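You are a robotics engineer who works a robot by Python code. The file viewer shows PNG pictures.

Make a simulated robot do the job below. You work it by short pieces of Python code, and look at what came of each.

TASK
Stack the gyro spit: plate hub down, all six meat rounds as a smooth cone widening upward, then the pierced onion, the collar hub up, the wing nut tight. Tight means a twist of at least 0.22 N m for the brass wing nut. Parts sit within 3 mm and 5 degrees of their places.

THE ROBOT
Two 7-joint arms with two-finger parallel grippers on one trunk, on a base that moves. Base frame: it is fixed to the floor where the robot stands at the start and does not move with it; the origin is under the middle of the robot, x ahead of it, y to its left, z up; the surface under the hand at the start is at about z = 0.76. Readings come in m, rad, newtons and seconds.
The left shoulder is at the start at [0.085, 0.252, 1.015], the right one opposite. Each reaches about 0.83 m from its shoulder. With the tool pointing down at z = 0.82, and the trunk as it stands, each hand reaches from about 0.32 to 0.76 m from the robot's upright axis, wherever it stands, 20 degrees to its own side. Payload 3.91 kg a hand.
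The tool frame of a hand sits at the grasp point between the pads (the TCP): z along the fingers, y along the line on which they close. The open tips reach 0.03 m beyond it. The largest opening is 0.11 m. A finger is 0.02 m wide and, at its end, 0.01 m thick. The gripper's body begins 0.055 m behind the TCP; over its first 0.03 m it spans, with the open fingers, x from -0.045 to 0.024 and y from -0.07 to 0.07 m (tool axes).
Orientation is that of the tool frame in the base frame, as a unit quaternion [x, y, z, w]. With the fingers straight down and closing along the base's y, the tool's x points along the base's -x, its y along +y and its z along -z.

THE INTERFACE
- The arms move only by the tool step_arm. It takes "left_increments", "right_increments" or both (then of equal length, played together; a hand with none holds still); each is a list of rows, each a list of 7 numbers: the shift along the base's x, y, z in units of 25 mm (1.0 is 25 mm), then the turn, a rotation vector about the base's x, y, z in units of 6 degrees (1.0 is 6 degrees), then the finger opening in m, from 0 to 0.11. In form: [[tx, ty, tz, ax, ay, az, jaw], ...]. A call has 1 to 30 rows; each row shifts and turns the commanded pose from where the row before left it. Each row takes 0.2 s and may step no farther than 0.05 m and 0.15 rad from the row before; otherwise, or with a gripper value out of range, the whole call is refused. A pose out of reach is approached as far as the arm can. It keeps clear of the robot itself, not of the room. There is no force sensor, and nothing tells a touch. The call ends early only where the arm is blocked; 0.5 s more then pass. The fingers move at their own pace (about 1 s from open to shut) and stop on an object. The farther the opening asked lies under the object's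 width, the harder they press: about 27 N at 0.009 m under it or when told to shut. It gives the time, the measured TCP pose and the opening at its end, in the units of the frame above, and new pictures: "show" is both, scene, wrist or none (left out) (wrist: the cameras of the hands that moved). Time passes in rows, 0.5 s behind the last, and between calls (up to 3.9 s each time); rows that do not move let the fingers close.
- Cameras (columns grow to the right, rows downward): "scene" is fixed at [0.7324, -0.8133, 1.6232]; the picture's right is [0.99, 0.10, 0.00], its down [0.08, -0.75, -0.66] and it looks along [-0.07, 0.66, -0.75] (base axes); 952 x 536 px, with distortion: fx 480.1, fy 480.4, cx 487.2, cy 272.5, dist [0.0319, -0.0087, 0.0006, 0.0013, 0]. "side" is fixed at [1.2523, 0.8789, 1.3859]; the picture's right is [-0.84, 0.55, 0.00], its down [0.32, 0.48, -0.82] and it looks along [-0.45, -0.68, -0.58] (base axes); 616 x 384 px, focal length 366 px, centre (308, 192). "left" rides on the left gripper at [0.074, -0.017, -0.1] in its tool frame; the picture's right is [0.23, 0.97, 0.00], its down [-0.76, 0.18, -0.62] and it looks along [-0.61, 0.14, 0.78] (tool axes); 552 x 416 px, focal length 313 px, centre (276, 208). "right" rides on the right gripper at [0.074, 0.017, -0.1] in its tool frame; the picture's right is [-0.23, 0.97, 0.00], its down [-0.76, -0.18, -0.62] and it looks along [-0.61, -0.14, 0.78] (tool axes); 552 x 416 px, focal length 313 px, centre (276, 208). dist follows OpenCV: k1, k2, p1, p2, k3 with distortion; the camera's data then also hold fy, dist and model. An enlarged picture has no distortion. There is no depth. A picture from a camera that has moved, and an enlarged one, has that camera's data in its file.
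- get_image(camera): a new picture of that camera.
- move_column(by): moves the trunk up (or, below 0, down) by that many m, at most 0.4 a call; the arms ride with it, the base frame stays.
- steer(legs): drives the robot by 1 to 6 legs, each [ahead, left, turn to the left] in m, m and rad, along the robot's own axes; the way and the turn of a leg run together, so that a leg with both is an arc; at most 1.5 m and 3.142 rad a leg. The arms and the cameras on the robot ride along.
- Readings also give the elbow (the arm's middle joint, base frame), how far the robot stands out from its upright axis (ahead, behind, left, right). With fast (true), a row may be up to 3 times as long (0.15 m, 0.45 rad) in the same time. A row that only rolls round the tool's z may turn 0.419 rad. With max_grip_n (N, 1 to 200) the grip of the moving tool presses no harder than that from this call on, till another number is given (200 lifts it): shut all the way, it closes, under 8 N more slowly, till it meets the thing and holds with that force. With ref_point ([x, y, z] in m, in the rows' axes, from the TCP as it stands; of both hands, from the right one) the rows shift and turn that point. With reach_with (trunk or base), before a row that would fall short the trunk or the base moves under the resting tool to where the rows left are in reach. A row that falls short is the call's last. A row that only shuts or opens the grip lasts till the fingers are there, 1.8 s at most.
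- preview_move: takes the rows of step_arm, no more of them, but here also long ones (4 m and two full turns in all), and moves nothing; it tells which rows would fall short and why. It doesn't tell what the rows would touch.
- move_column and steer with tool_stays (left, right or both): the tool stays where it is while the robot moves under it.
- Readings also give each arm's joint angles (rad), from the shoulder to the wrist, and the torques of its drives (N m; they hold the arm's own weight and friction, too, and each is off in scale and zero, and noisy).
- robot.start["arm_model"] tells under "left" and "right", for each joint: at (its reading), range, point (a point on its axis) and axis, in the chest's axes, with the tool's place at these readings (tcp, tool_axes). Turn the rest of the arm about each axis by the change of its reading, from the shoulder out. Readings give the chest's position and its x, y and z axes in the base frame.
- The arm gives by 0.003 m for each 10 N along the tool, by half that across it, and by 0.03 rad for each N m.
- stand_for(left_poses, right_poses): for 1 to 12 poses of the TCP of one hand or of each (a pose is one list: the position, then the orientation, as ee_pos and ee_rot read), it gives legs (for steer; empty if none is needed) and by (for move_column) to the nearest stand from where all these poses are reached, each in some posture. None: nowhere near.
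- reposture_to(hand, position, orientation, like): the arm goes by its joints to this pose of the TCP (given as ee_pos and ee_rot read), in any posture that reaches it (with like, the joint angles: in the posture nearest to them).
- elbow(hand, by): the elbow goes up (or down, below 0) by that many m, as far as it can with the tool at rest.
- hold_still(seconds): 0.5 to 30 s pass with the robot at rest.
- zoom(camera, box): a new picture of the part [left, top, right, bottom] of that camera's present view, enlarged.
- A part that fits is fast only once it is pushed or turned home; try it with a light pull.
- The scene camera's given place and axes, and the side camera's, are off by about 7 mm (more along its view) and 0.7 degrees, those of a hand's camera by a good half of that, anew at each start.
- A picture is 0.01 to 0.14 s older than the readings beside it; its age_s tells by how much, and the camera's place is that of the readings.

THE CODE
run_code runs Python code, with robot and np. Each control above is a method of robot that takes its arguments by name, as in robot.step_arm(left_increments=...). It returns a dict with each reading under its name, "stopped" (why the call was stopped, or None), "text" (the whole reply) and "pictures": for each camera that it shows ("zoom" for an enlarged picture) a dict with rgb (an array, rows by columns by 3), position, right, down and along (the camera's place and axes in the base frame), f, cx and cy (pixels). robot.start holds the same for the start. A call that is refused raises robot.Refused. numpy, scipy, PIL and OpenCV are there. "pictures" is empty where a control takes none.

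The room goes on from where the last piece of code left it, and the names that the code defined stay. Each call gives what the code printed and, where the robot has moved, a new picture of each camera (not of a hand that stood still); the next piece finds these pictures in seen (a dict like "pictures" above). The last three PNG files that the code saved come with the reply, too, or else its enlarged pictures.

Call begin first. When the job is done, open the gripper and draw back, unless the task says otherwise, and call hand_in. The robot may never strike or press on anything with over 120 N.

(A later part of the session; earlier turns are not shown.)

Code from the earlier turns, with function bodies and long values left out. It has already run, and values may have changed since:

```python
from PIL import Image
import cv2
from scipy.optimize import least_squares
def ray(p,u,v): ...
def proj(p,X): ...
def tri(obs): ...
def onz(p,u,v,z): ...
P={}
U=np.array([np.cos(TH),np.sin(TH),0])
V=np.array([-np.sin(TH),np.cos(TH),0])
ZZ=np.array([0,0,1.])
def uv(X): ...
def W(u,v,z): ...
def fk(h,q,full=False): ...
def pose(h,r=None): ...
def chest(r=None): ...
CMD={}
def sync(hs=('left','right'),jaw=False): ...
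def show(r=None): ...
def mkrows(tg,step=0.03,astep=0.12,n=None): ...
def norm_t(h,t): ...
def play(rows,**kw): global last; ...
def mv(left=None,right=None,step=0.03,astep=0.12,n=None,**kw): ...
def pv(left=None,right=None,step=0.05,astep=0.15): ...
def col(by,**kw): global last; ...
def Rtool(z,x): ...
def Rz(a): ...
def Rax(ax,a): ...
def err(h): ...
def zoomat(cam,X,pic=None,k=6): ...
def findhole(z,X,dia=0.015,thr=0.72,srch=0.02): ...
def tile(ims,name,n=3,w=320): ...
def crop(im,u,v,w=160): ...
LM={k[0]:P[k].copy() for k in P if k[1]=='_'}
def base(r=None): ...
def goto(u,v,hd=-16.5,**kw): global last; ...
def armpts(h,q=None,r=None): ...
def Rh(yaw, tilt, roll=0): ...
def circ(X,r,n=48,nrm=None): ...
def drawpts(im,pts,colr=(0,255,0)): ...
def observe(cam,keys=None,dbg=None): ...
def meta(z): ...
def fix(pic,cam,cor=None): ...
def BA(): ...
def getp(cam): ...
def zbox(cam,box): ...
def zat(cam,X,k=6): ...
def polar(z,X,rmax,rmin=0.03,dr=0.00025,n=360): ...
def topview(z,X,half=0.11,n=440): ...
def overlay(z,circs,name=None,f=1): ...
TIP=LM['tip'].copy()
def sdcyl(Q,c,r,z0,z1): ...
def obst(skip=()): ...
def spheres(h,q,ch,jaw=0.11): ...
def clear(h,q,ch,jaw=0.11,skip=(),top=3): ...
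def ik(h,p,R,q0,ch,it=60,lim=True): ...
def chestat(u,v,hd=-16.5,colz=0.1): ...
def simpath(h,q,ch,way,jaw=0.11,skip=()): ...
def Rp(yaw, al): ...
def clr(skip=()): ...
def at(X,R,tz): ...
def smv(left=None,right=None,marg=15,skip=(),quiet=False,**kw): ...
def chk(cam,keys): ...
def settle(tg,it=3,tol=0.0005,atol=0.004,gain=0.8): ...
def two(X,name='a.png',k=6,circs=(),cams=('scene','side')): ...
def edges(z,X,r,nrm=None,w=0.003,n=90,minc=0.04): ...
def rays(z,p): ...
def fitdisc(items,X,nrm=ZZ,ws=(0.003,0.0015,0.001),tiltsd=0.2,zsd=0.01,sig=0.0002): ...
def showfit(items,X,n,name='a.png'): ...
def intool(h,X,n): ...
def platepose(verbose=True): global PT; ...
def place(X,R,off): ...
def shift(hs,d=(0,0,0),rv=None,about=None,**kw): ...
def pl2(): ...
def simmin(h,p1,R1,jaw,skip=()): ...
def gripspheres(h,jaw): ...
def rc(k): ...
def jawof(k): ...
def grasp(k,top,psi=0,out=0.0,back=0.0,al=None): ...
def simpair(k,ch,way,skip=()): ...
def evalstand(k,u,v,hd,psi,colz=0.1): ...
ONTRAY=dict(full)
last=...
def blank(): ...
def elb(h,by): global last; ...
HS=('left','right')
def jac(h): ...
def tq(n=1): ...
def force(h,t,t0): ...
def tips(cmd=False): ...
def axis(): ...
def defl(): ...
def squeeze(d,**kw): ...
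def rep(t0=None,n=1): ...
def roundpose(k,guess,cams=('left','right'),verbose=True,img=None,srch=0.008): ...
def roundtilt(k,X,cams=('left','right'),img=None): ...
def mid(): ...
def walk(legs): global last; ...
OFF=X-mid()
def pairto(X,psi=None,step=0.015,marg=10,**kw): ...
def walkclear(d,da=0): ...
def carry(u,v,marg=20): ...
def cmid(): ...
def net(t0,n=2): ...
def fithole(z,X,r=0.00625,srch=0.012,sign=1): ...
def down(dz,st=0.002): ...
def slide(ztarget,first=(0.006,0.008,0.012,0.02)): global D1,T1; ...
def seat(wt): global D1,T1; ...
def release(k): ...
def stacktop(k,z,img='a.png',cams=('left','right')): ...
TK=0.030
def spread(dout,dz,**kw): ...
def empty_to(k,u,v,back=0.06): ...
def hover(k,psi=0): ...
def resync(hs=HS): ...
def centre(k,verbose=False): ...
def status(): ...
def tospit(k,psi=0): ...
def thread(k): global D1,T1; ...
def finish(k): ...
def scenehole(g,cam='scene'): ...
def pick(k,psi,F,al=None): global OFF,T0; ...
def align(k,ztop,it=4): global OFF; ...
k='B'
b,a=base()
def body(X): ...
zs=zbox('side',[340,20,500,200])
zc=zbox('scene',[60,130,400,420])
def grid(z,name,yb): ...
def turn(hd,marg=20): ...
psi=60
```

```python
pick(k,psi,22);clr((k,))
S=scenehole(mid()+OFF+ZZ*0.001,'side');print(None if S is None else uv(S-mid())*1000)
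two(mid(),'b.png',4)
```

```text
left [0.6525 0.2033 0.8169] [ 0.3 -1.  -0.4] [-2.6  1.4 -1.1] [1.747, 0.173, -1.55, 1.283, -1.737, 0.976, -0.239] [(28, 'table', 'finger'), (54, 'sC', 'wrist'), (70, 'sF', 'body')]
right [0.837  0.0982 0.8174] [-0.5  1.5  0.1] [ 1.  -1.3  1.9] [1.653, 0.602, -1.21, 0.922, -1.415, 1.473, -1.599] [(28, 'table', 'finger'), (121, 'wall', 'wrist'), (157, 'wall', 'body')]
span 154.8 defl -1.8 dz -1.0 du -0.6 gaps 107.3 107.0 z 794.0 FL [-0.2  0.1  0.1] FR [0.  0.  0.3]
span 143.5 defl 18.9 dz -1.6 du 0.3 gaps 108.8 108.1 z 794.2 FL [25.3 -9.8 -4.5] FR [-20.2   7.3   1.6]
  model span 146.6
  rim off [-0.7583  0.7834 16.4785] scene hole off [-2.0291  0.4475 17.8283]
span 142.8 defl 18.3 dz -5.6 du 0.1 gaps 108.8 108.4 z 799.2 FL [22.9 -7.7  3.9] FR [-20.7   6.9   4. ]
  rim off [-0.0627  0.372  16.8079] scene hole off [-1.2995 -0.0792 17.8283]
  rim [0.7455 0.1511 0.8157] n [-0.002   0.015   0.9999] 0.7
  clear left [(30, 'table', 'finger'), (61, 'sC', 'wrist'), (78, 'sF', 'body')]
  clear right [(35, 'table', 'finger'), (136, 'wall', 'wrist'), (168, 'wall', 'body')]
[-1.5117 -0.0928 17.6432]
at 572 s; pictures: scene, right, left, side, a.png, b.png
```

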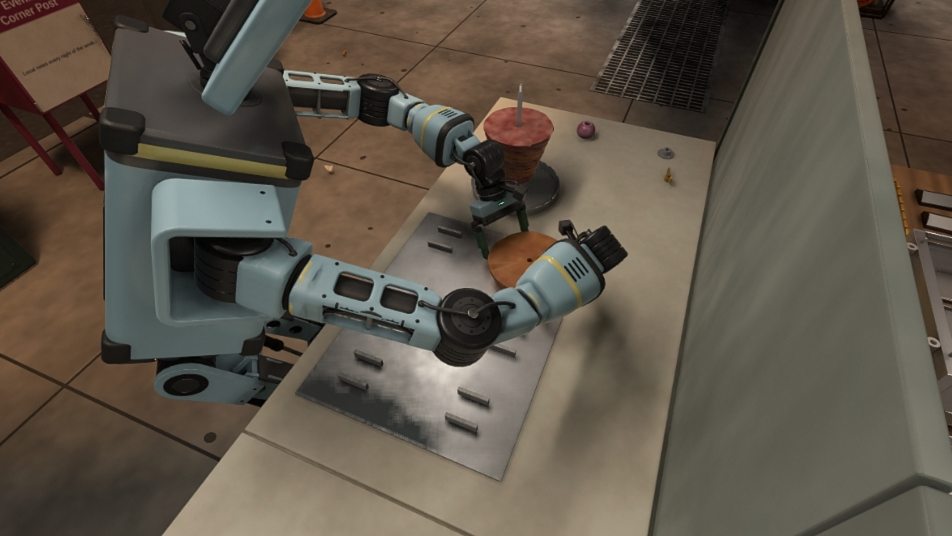

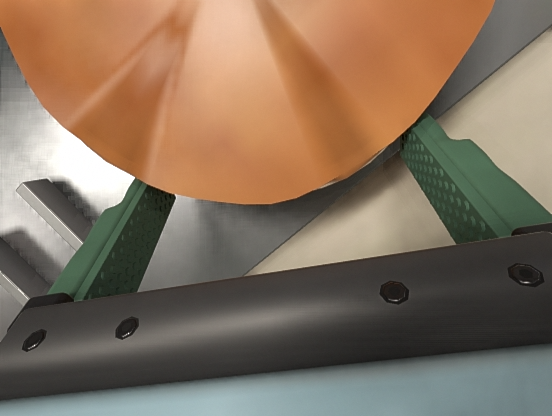

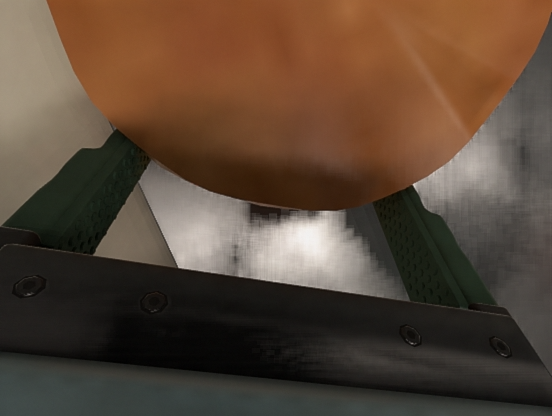

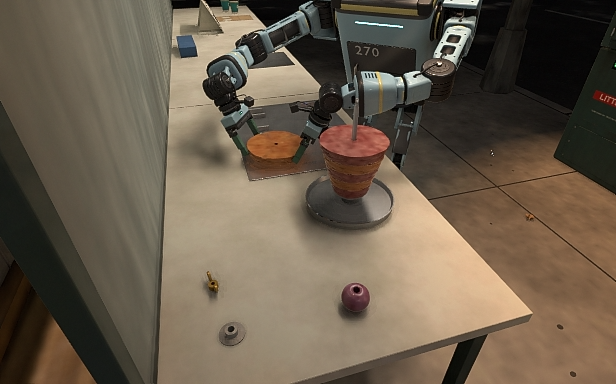

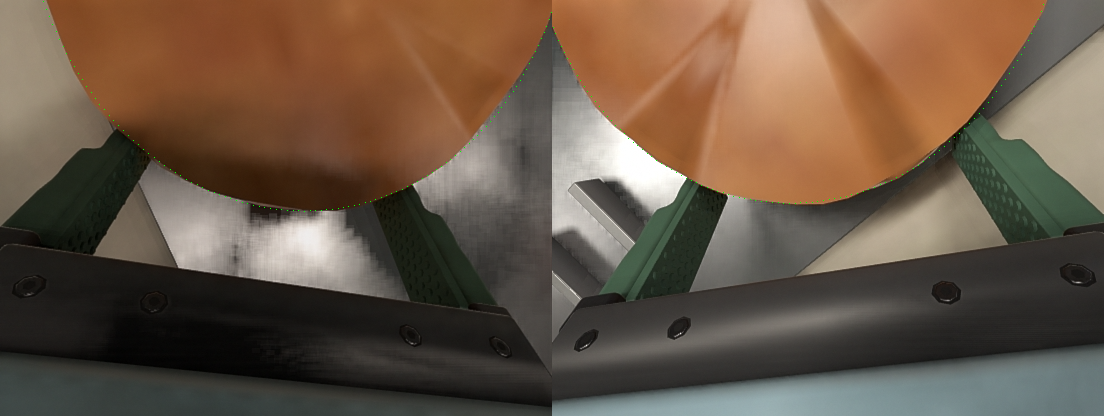

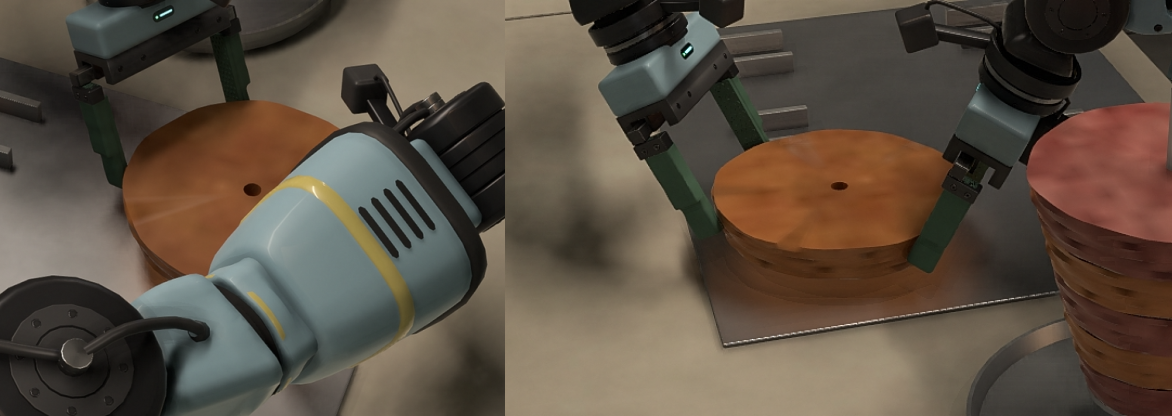

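```python
ONTRAY.pop(k,None);b,a=base();hd=np.degrees(a)+16.5
pairto(mid()+OFF+ZZ*0.05-V*0.005,step=0.006,marg=2);status()
g=b+Rz(hd)@U*0.455+ZZ*1.125;c=mid()+OFF
pairto(np.r_[(c[:2]+g[:2])/2,0.99],psi=(hd-psi)/2,step=0.012);status()
pairto(g,psi=(hd-psi)/2,step=0.012);status()
carry(0.06,-0.15);rep();turn(22);rep();turn(0);rep();status();blank()
```

```text
span 141.8 defl 17.3 dz -5.4 du -0.6 gaps 108.8 108.5 z 849.3
  rimc [0.7458 0.1468 0.866 ] [0.0005 0.0002 1.    ] 0.76
  off [-0.4949  1.4935 16.7149] q [1.848, 0.124, -1.534, 1.271, -1.663, 1.077, -0.216] [1.717, 0.665, -1.196, 1.098, -1.422, 1.525, -1.44]
span 142.6 defl 18.0 dz -0.3 du 0.5 gaps 108.9 108.3 z 974.5
  rimc [0.6346 0.1608 0.9936] [-0.0007 -0.0019  1.    ] 0.71
  off [-1.3115  1.8773 19.0971] q [2.014, 0.445, -1.398, 1.716, -1.491, 1.286, -0.199] [1.855, 0.773, -1.162, 1.669, -1.365, 1.532, -0.799]
span 142.7 defl 18.2 dz -1.9 du -1.4 gaps 108.9 108.4 z 1110.2
  rimc [0.5223 0.1745 1.1261] [ 0.0032 -0.0004  1.    ] 0.66
  off [ 0.1696  0.8141 15.9185] q [2.222, 0.675, -1.22, 1.861, -1.157, 1.531, -0.29] [2.147, 0.632, -1.115, 1.857, -1.225, 1.592, -0.246]
 walk clearance (179, 'sC', 'finger')
base uv [ 0.0674 -0.1476] 45.26 None t 586.8
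span 143.2 defl 18.7 dz -1.3 du -3.7 gaps 109.1 108.4 z 1109.5
 turn clearance (239, 'sC', 'finger')
base uv [ 0.0643 -0.1465] 22.06 None t 592.3
span 142.6 defl 18.1 dz -1.2 du -3.4 gaps 109.1 108.4 z 1109.1
 turn clearance (187, 'spit', 'elbow')
base uv [ 0.0654 -0.147 ] -0.46 None t 597.4
span 142.8 defl 18.2 dz -1.1 du -2.8 gaps 109.1 108.4 z 1110.0
  rimc [ 0.5156 -0.1442  1.1268] [-0.0003 -0.0017  1.    ] 0.74
  off [-0.4168  1.8836 16.768 ] q [2.222, 0.675, -1.22, 1.861, -1.157, 1.532, -0.29] [2.147, 0.632, -1.115, 1.859, -1.225, 1.592, -0.243]
at 598 s; pictures: scene, right, left, side, a.png
```

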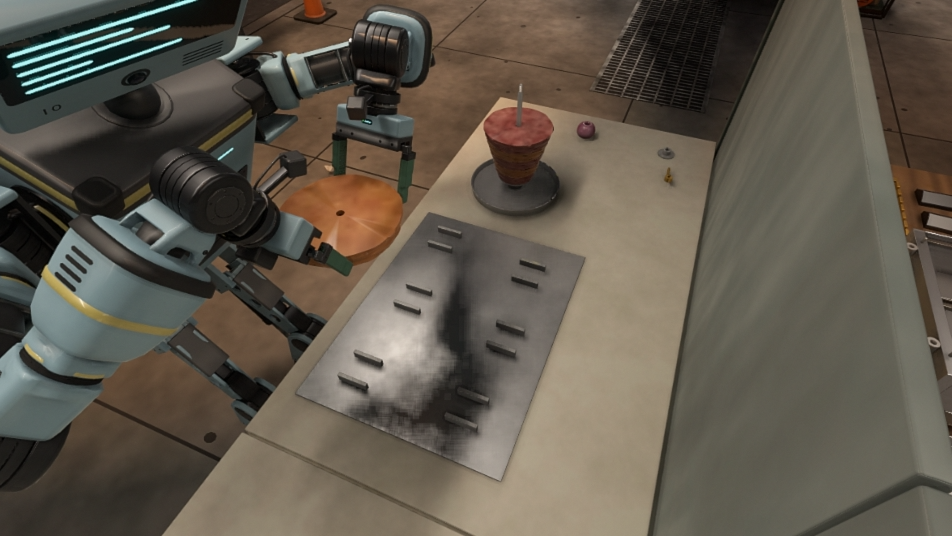

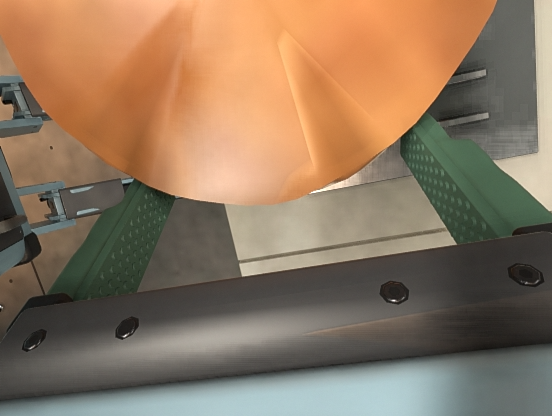

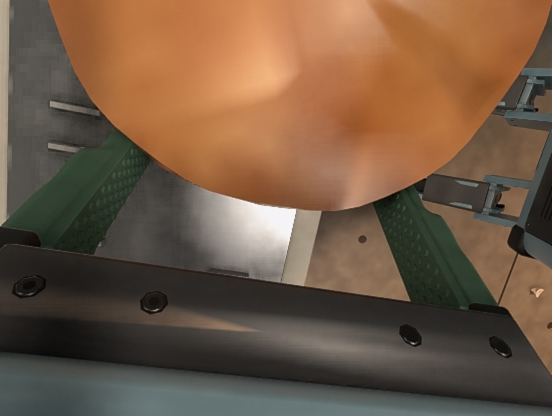

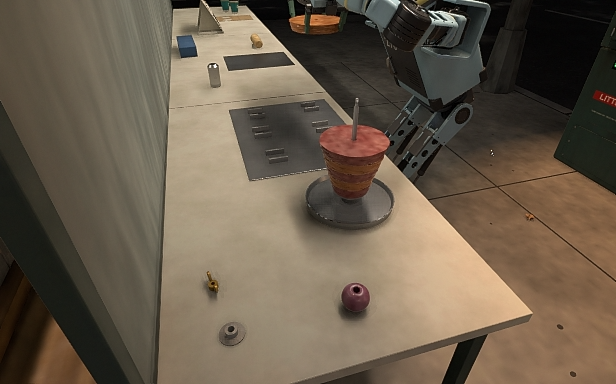

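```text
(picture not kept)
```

```python
OFF=W(-0.0004,0.0012,0.017)
carry(0.06,0.446);rep();X=status()
b=uv(base()[0]+TIP-X);carry(b[0],b[1]);rep()
AIM=TIP+W(0.0008,0.0005,0)
X=align(k,TIP[2]+TK+0.006)
for c in('scene','side'):
    S=scenehole(X,c);print(c,None if S is None else uv(S-TIP)*1000)
```

```text
walk clearance (43, 'spit', 'finger')
base uv [0.0565 0.4379] 0.06 None t 616.4
span 142.8 defl 18.2 dz -1.7 du -1.0 gaps 109.1 108.4 z 1110.2
  rimc [0.507  0.4425 1.131 ] [-0.0476 -0.0006  0.9989] 0.74
  off [ 0.2627  0.2609 20.8183] q [2.222, 0.675, -1.22, 1.861, -1.157, 1.532, -0.29] [2.147, 0.632, -1.115, 1.859, -1.225, 1.592, -0.243]
 walk clearance (77, 'spit', 'finger')
base uv [0.1502 0.4433] 0.29 None t 620.4
span 143.3 defl 18.7 dz -2.0 du -1.7 gaps 109.1 108.4 z 1110.3
  to go [  1.6  -0.5 -25.9] off [-0.3  1.4 17. ]
  to go [-0.6 -0.6 -0.2] off [-0.3  1.2 17. ]
  to go [-0.4 -0.1 -0. ] off [-0.4  1.  17. ]
  rimc [0.6048 0.446  1.1013] [-0.0027 -0.0003  1.    ] 0.68
  rim [0.6025 0.4447 1.1016] n [0.0041 0.0037 1.    ] 0.6
span 142.8 defl 18.2 dz -0.7 du -2.5 gaps 109.1 108.8 z 1084.3
scene None
side [ 3.4192 -8.2689 35.9995]
at 622 s; pictures: scene, right, left, side, a.png
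```

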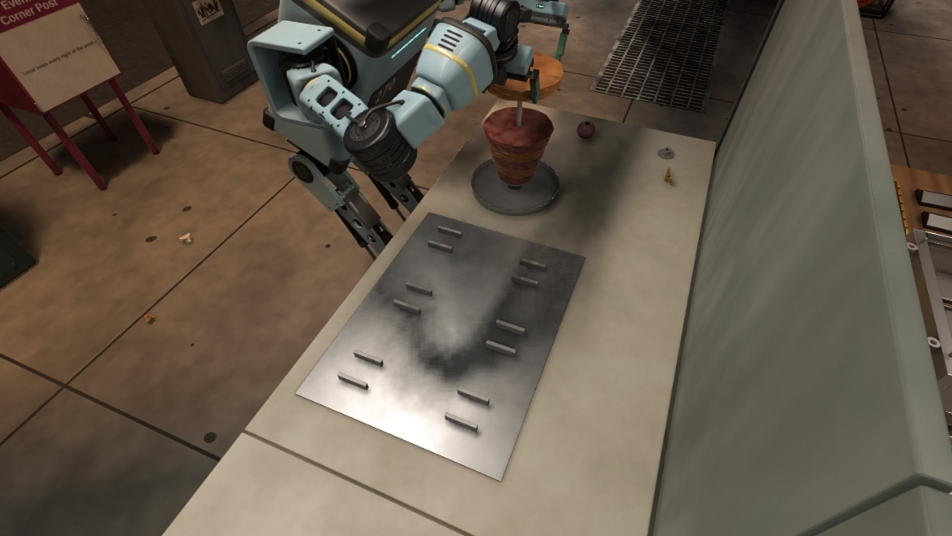

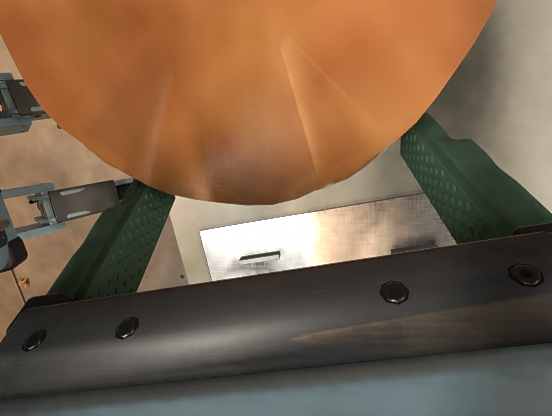

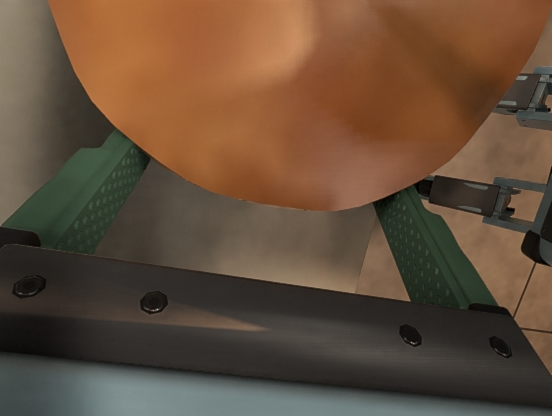

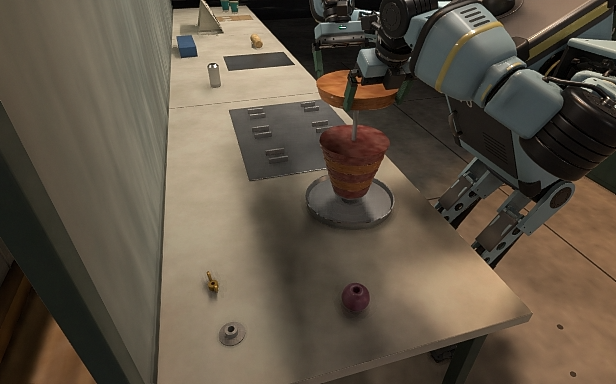

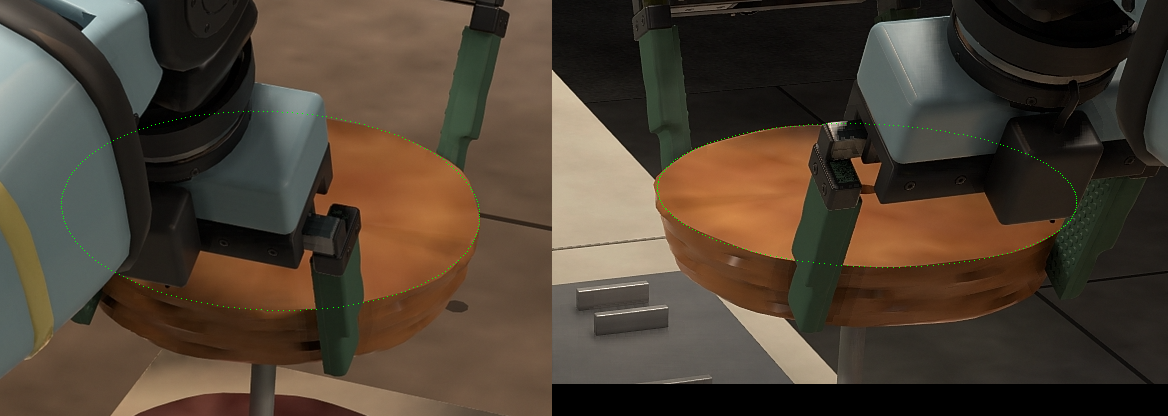

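```python
shift(HS,W(0.0003,0.0005,0))
if thread(k): finish(k)
```

```text
top 1.0953 xy [-0.1 -0.2] F [-0.5 -0.  -0.1] dev [-1.3 -0.7 -0. ] defl 17.9
top 1.0922 xy [0.5 0. ] F [-0.5  0.2 -0.4] dev [-0.6 -0.5 -0.1] defl 17.4
top 1.0882 xy [0.9 0.7] F [-0.6 -0.  -0. ] dev [-0.2  0.1 -1.1] defl 17.6
top 1.0845 xy [0.7 0.5] F [-0.8  0.1  0.1] dev [-0.4  0.  -0.8] defl 18.1
top 1.0801 xy [0.6 0.5] F [-1.3 -0.1  0.2] dev [-0.6 -0.1 -0.1] defl 18.8
top 1.0739 xy [ 0. -0.] F [-1.9  0.1  0.2] dev [-1.1 -0.5 -0.4] defl 18.8
top 1.0660 xy [0.2 0.5] F [-4.2 -2.9 -0.5] dev [-0.9 -0.  -0.3] defl 18.6
top 1.0536 xy [0.  0.7] F [-3.6 -1.7  0. ] dev [-1.1  0.2 -0.7] defl 17.4
top 1.0326 xy [0.7 0.2] F [-5.4 -0.5  2. ] dev [-0.5 -0.4 -1.6] defl 17.0
top 1.0030 xy [0.9 0.8] F [-1.7 -0.9  0.8] dev [-0.2  0.3 -1.3] defl 18.4
top 0.9968 xy [0.  0.6] F [-0.6  1.8 -0.3] dev [-1.1  0.1 -0.7] defl 18.9
top 0.9924 xy [0.8 0.5] F [-0.8 -0.9 -0.3] dev [ 0.8 -0.2 -0.4] defl 18.0
top 0.9901 xy [-0.2  0.7] F [-1.  -1.  -0.3] dev [-0.3  0.1 -0.7] defl 19.3
top 0.9880 xy [0.2 0.4] F [-1.4 -2.2 -0.8] dev [ 0.1 -0.2 -0.8] defl 18.4
top 0.9883 xy [-0.1  0.6] F [-1.7 -2.3 -5.4] dev [-0.1 -0.1  1.5] defl 18.5
top 0.9882 xy [-0.2  0.6] F [ -1.2  -1.7 -14.3] dev [-0.2 -0.   3.4] defl 18.7
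  top [0.603  0.4453 0.9881] n [0.0021 0.0003 1.    ] 0.72
expected 0.9882
at 647 s; pictures: scene, right, left, side, a.png
```

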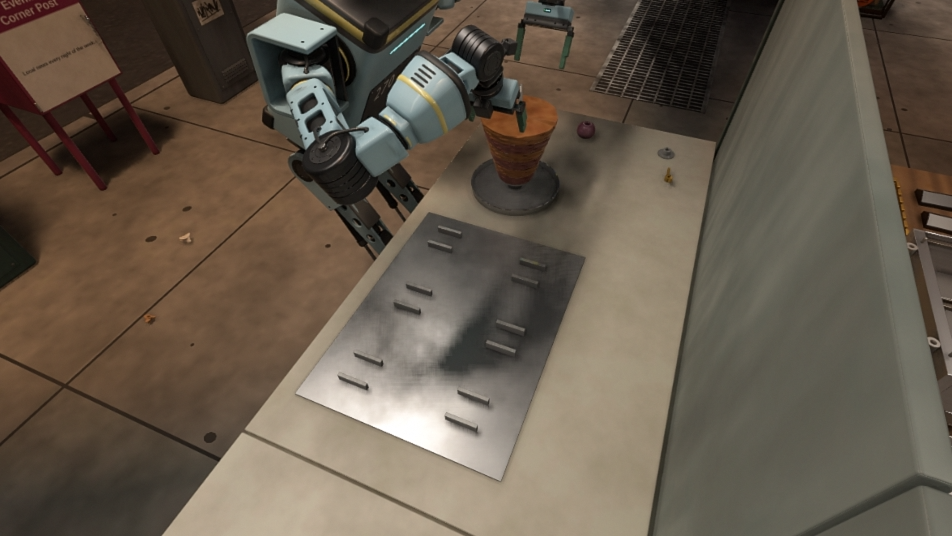

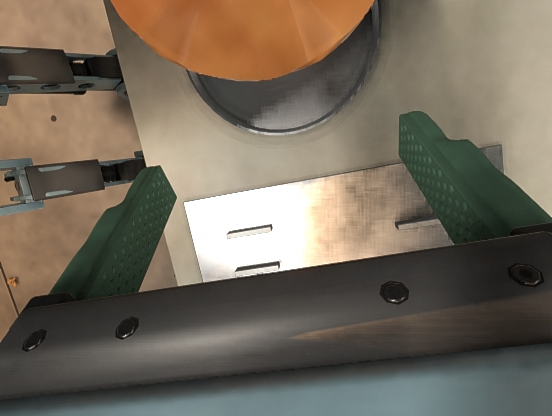

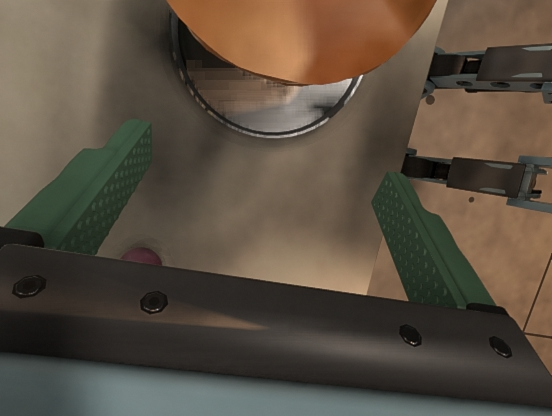

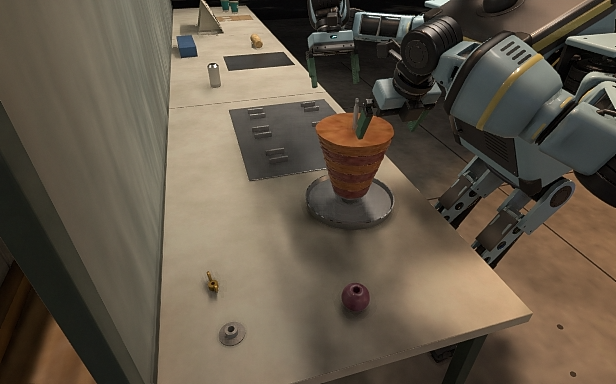

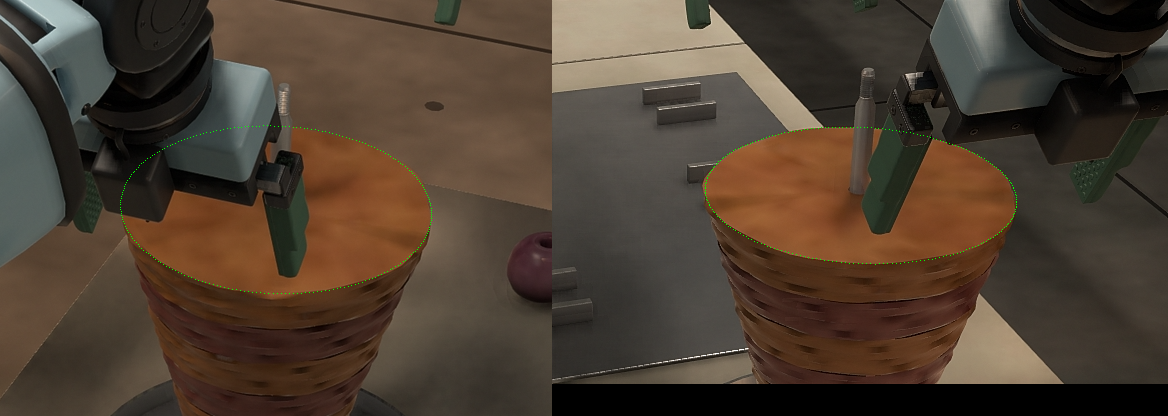

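```python
AL=35
smv(left=(W(0.60,0.66,1.10),Rh(90,-15),0.11),right=(W(0.52,0.12,1.10),Rp(90,20),0.11))
smv(left=(W(0.72,0.72,1.0),Rh(45,0)),right=(W(0.42,0.08,1.08),Rp(90,15),0.11))
resync()
ims=[]
for key in('onion','collar','nut'):
    for c in('side','scene'):
        z=zat(c,P[key]);u,v=proj(z,P[key]);ims.append(cv2.resize(crop(z['rgb'],u,v+10,220 if c=='side' else 160),(440,330),interpolation=cv2.INTER_CUBIC))
tile([ims[i] for i in(0,2,4,1,3,5)],'a.png',3,440)
```

```text
left [0.5991 0.6597 1.0999] [-0.9 -0.  -0.1] [ 1.   1.3 -5.7] [2.166, 0.925, -1.239, 1.939, -1.21, 1.709, -0.475] [(138, 'sB', 'finger'), (163, 'sC', 'finger'), (191, 'sF', 'finger')]
right [0.519  0.1222 1.1008] [-0.4  2.4  0.8] [ 2.5 -2.3 -3.4] [1.958, 1.353, -0.962, 2.138, -1.056, 1.744, -0.649] [(230, 'sB', 'finger'), (250, 'sC', 'finger'), (272, 'sF', 'finger')]
left [0.7192 0.7184 1.0004] [-1.2 -1.3  0.4] [ 6.8  5.8 -2.1] [2.059, 0.757, -1.412, 1.506, -1.569, 1.747, -1.611] [(144, 'sB', 'cam'), (164, 'onion', 'finger'), (172, 'sC', 'cam')]
right [0.4193 0.0807 1.0814] [-0.4  0.9  1.4] [ 1.3 -4.8 -3.2] [2.016, 1.73, -1.002, 2.403, -0.962, 1.731, -0.768] [(283, 'sB', 'finger'), (292, 'table', 'finger'), (299, 'sC', 'finger')]
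at 653 s; pictures: scene, right, left, side, a.png
```

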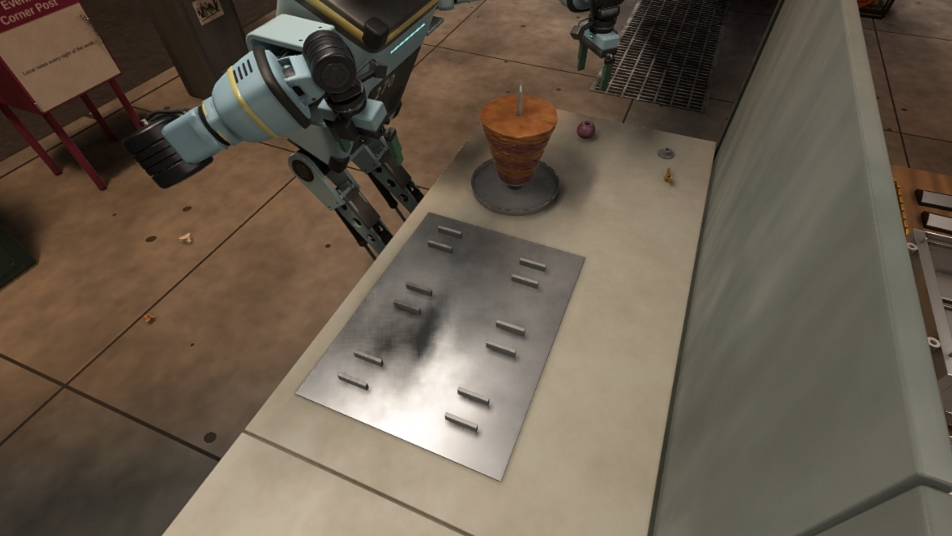

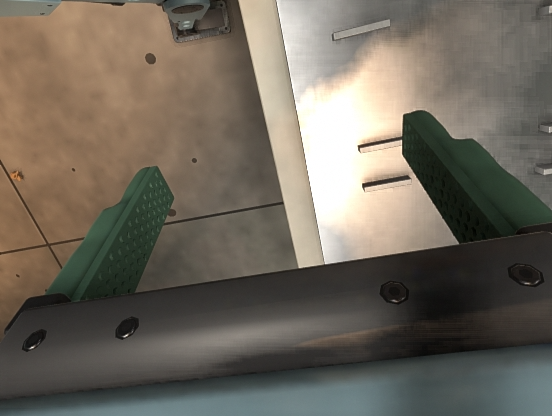

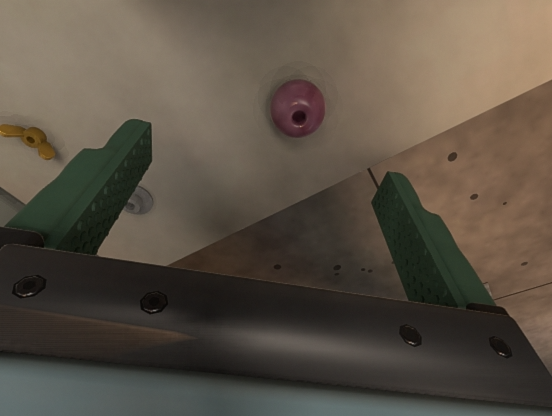

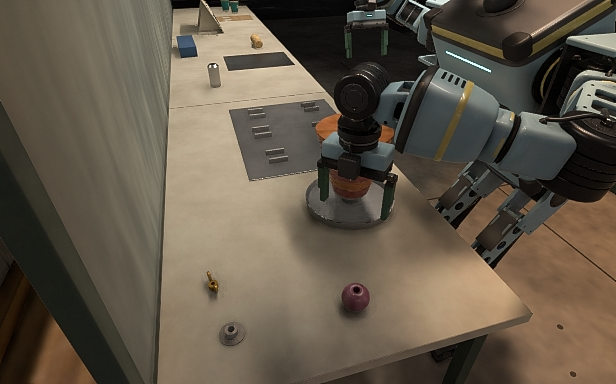

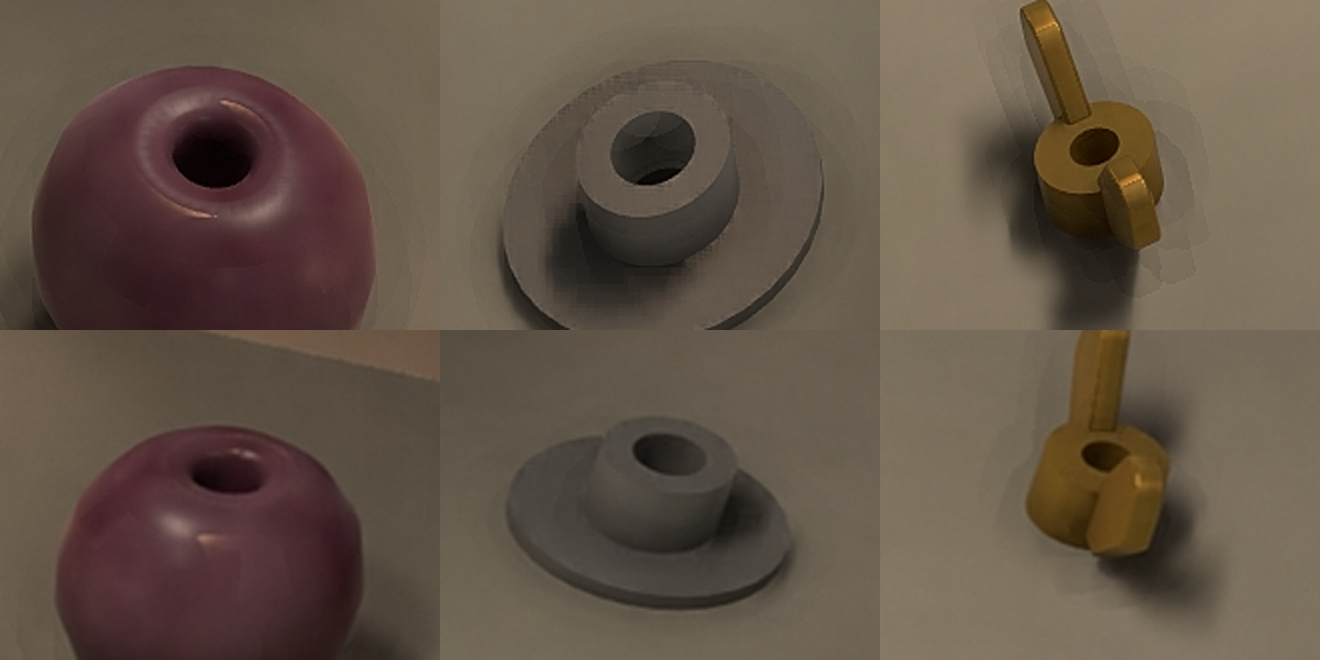

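```python
def onionfit(cams,g,k=None,img='a.png'):
    obs=[];ims=[];rs=[]
    for c in cams:
        z=zat(c,g,(k or 4) if c in HS else 6);im=z['rgb'].astype(float)
        m=((im[...,0]>im[...,1]*1.35)&(im[...,2]>im[...,1]*0.98)).astype(np.uint8)
        m=cv2.morphologyEx(m,cv2.MORPH_OPEN,np.ones((5,5),np.uint8))
        cs,_=cv2.findContours(m,cv2.RETR_EXTERNAL,cv2.CHAIN_APPROX_NONE);cc=max(cs,key=cv2.contourArea)[:,0].astype(float)+0.5
        d=rays(z,cc);d/=np.linalg.norm(d,axis=1)[:,None]
        obs.append((z,d));ims.append((z,cc))
    def res(x):
        o=[]
        for z,d in obs:
            Sx=np.array([1,1,x[3]/x[4]]);p=(x[:3]-z['position'])*Sx;dd=d*Sx;dd/=np.linalg.norm(dd,axis=1)[:,None]
            o.append((np.linalg.norm(np.cross(dd,p),axis=1)-x[3])/0.0004*np.sqrt(200/len(d)))
        return np.concatenate(o)
    s=least_squares(res,[*g,0.025,0.024],loss='cauchy',x_scale=0.001);print('onion',uv(s.x[:3]),s.x[3:],np.mean(np.abs(s.fun)<1))
    return s.x,[z for z,_ in obs]
xo,zs=onionfit(('side','scene','left'),P['onion']-ZZ*0.022)
ON=xo[:3];ims=[]
for z in zs:
    im=overlay(z,[(ON+ZZ*0.0225,0.0095),(ON+ZZ*0.019,0.0065),(ON,xo[3])]);u,v=proj(z,ON);ims.append(crop(im,u,v,300))
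tile(ims,'a.png',3,440)
z=[zat(c,P['collar']) for c in('side','scene')]
it=[(z_,r,h) for z_ in z for r,h in((0.0065,0),(0.012,0))]
X,n,f=fitdisc(it,P['collar'],ws=(0.002,0.001),tiltsd=0.001);print('collar',uv(X),f);CO=X;showfit(it+[(z_,0.024,-0.0125) for z_ in z],X,n,'b.png')
```

```text
onion [0.7223 0.7708 0.7828] [0.0273 0.0262] 0.6363636363636364
collar [0.9717 0.7661 0.7738] 0.7358490566037735
at 653 s; pictures: a.png, b.png
```

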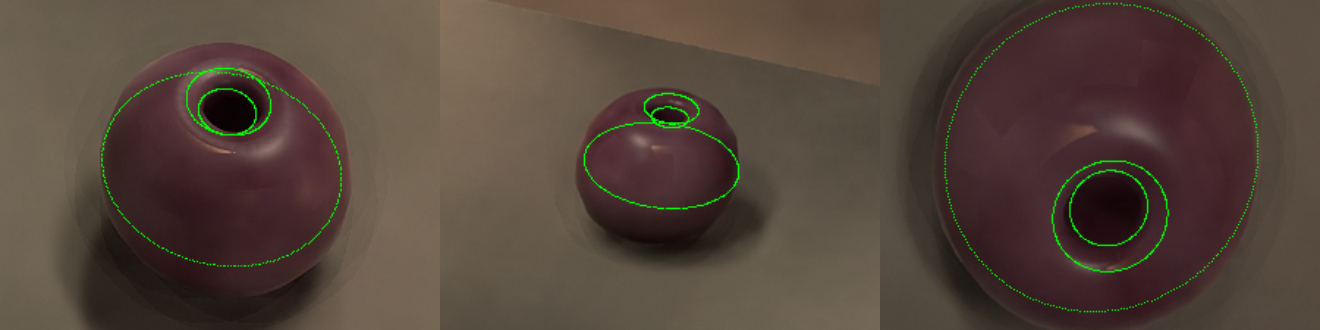

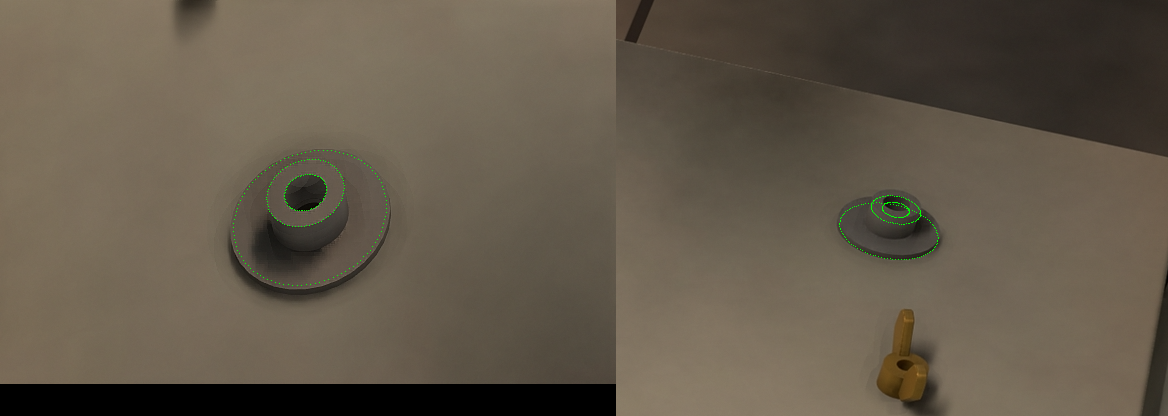

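```python
R90=Rh(90,0);ONc=W(0.7218,0.771,0.782)
smv(left=(ONc+ZZ*0.09,R90,0.085),step=0.02,skip=('onion',))
xo,zs=onionfit(('left','side'),ONc,2.5)
z=zs[0];b=fithole(z,ONc+ZZ*0.019,r=0.0065,srch=0.005);print(uv(onz(z,*b['uv'],0.801)),b['frac'],b['k'])
smv(left=(ONc+ZZ*0.014,R90,0.085),step=0.012,skip=('onion',),marg=4)
settle({'left':(ONc+ZZ*0.0135,R90)},it=2,tol=0.0008,atol=0.008)
two(ONc,'a.png',6)
```

```text
left [0.7223 0.7698 0.8725] [ 0.1 -1.2  0.5] [ 2.4 -3.2 -3. ] [1.831, 0.846, -1.452, 1.473, -1.712, 1.515, -0.955] [(82, 'table', 'finger'), (156, 'sB', 'cam'), (165, 'sC', 'cam')]
onion [0.723  0.7714 0.7832] [0.0263 0.029 ] 0.5759354365370506
[0.7238 0.7726 0.801 ] 1.0 0.9803457115198255
left [0.7206 0.7697 0.7968] [-1.6 -0.9  0.8] [ 2.4 -3.2 -5.8] [1.728, 0.806, -1.51, 1.395, -1.765, 1.367, -0.977] [(7, 'table', 'finger'), (162, 'sB', 'cam'), (164, 'sC', 'cam')]
 settle left [ 0.4 -0.2 -0.1] [ 3.2 -2.4  5.8]
at 658 s; pictures: scene, left, side, a.png
```

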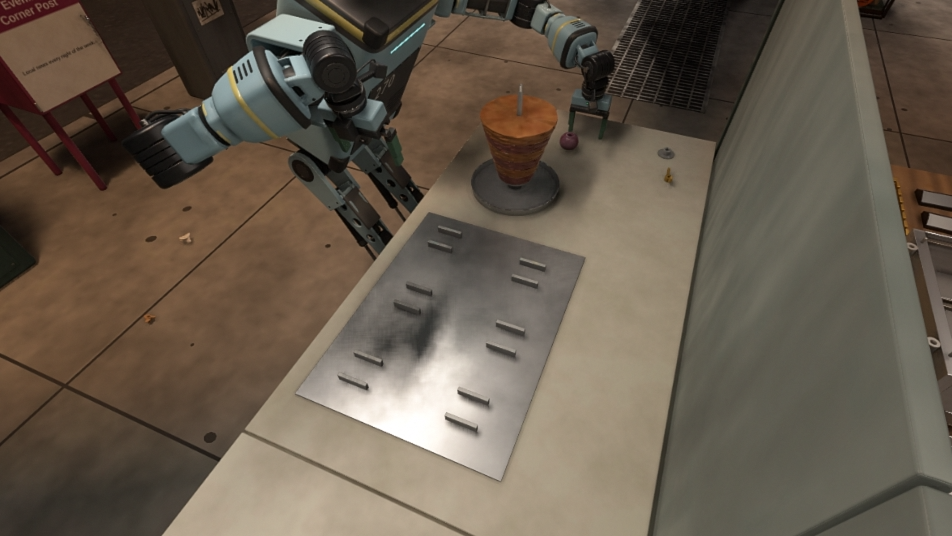

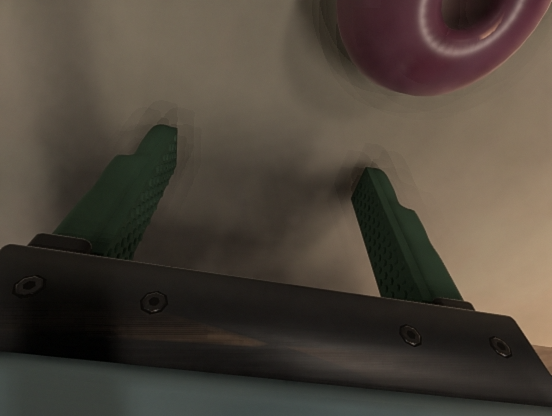

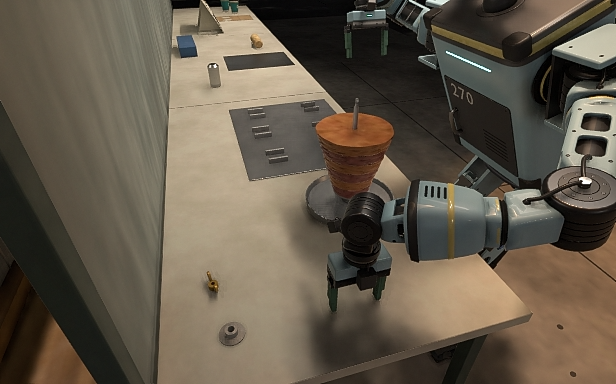

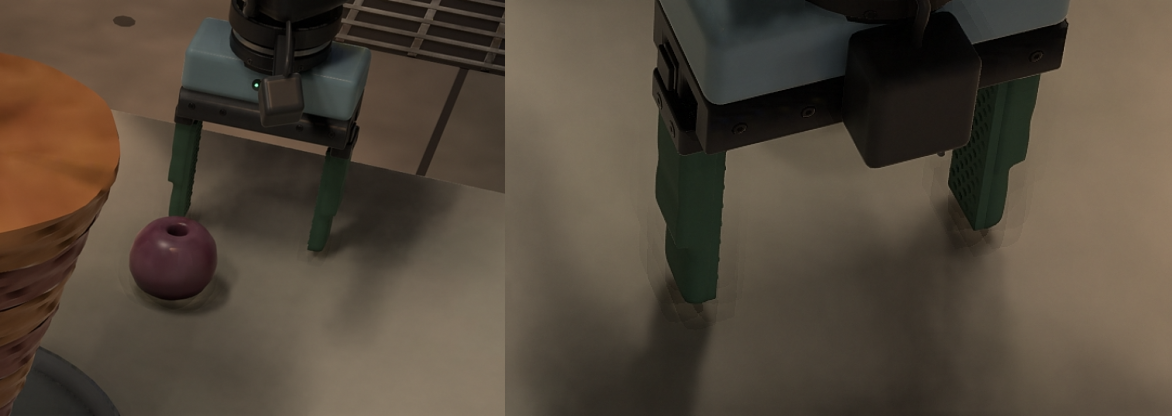

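```python
print(last['left_finger_gap'])
smv(left=(CMD['left'][0]+ZZ*0.10,),step=0.015,marg=3,skip=('onion',))
g=onz(getp('scene'),569.5,141.5,0.782);print(uv(g))
xo,zs=onionfit(('side','scene'),g)
ims=[]
for z in zs:
    im=overlay(z,[(xo[:3]+ZZ*0.019,0.0065)]);u,v=proj(z,xo[:3]);ims.append(crop(im,u,v,300))
tile(ims,'a.png',2,440)
```

```text
0.0854
left [0.7224 0.7725 0.8944] [-0.3  0.5 -0.6] [ 4.3 -5.8  1.1] [1.868, 0.852, -1.44, 1.482, -1.691, 1.557, -0.948] [(105, 'table', 'finger'), (158, 'sB', 'cam'), (171, 'sC', 'cam')]
[0.6902 0.6913 0.782 ]
onion [0.6883 0.6927 0.7829] [0.0258 0.0271] 0.4251968503937008
at 660 s; pictures: scene, left, side, a.png
```

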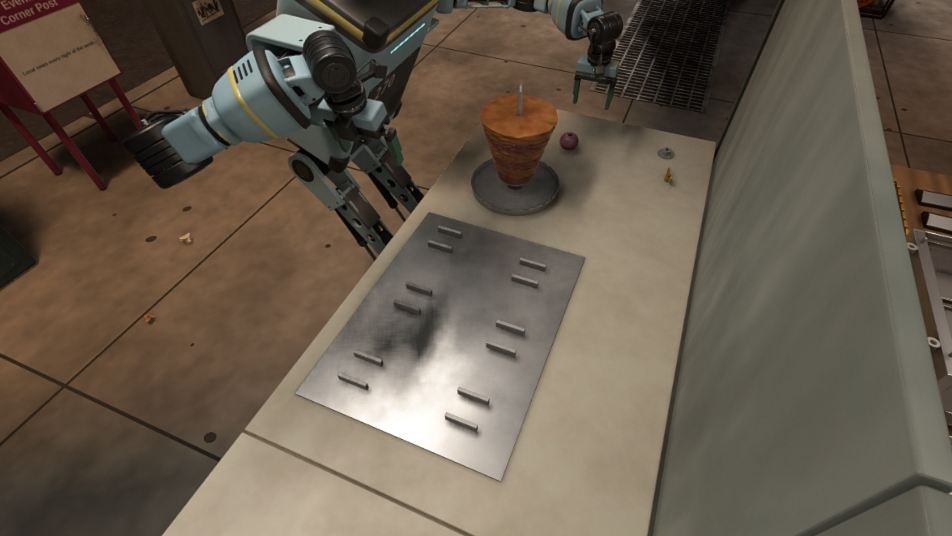

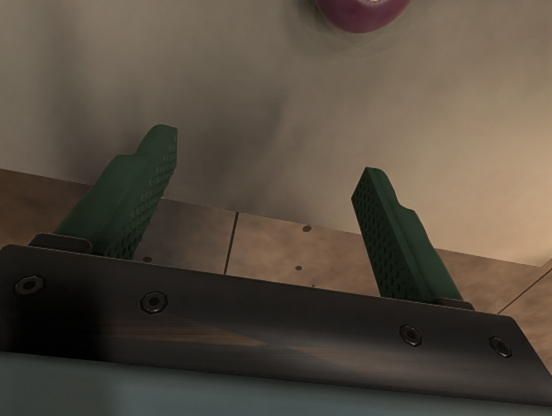

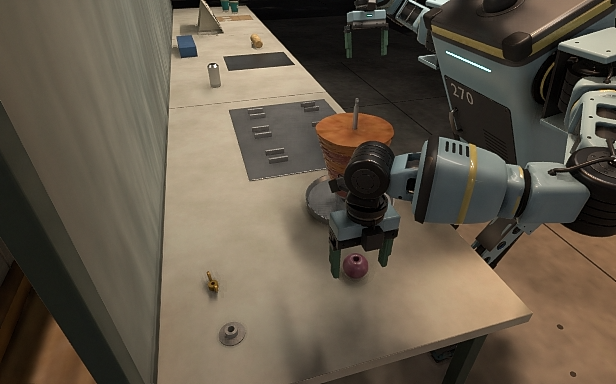

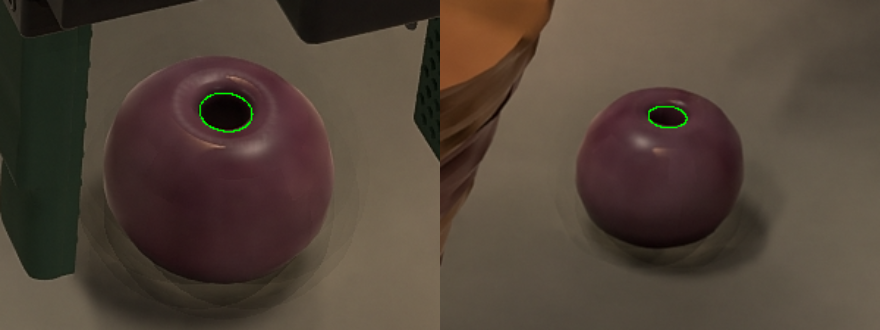

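```python
ONc=np.r_[xo[:2],0.782];P['onion']=ONc+ZZ*0.022
def onhole(cam,g):
    z=zat(cam,g+ZZ*0.019,3 if cam in HS else 6);b=fithole(z,g+ZZ*0.019,r=0.0065,srch=0.006)
    return (uv(onz(z,*b['uv'],g[2]+0.019)-g)*1000).round(1)[:2],round(b['frac'],2),round(b['k'],2)
for dz in(0.10,0.07,0.05,0.03,0.0138):
    smv(left=(ONc+ZZ*dz,R90,0.10),step=0.012,skip=('onion',),marg=4,quiet=True)
    r1=onhole('left',ONc);r2=onhole('scene',ONc);print(dz,*err('left'),r1,r2)
    if np.abs(r2[0]).max()>4 or r2[1]<0.8: print('moved?');break
two(ONc,'a.png',6)
```

```text
0.1 [-0.1  1.2  0.5] [ 3.6 -4.8  5.8] (array([1. , 4.4]), np.float64(0.96), np.float64(1.07)) (array([-0.5,  2. ]), np.float64(1.0), np.float64(1.02))
0.07 [-0.4 -0.6 -0.7] [ 2.4 -3.2 -4.2] (array([2.1, 2.2]), np.float64(1.0), np.float64(1.01)) (array([-0.6,  2. ]), np.float64(1.0), np.float64(1.02))
0.05 [ 1.  -0.  -0.5] [ 2.4 -3.2 -4.2] (array([1.7, 1.4]), np.float64(1.0), np.float64(1.07)) (array([-0.6,  2.2]), np.float64(1.0), np.float64(1.03))
0.03 [ 1.1 -0.2  0.7] [ 4.  -2.  -4.2] (array([2.4, 1.9]), np.float64(1.0), np.float64(1.03)) (array([-0.6,  2.2]), np.float64(1.0), np.float64(1.03))
0.0138 [ 1.1 -0.8  0.8] [ 2.4 -3.2 -4.2] (array([1.2, 3.8]), np.float64(1.0), np.float64(1.03)) (array([-0.5,  2. ]), np.float64(1.0), np.float64(1.01))
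at 665 s; pictures: scene, left, side, a.png
```

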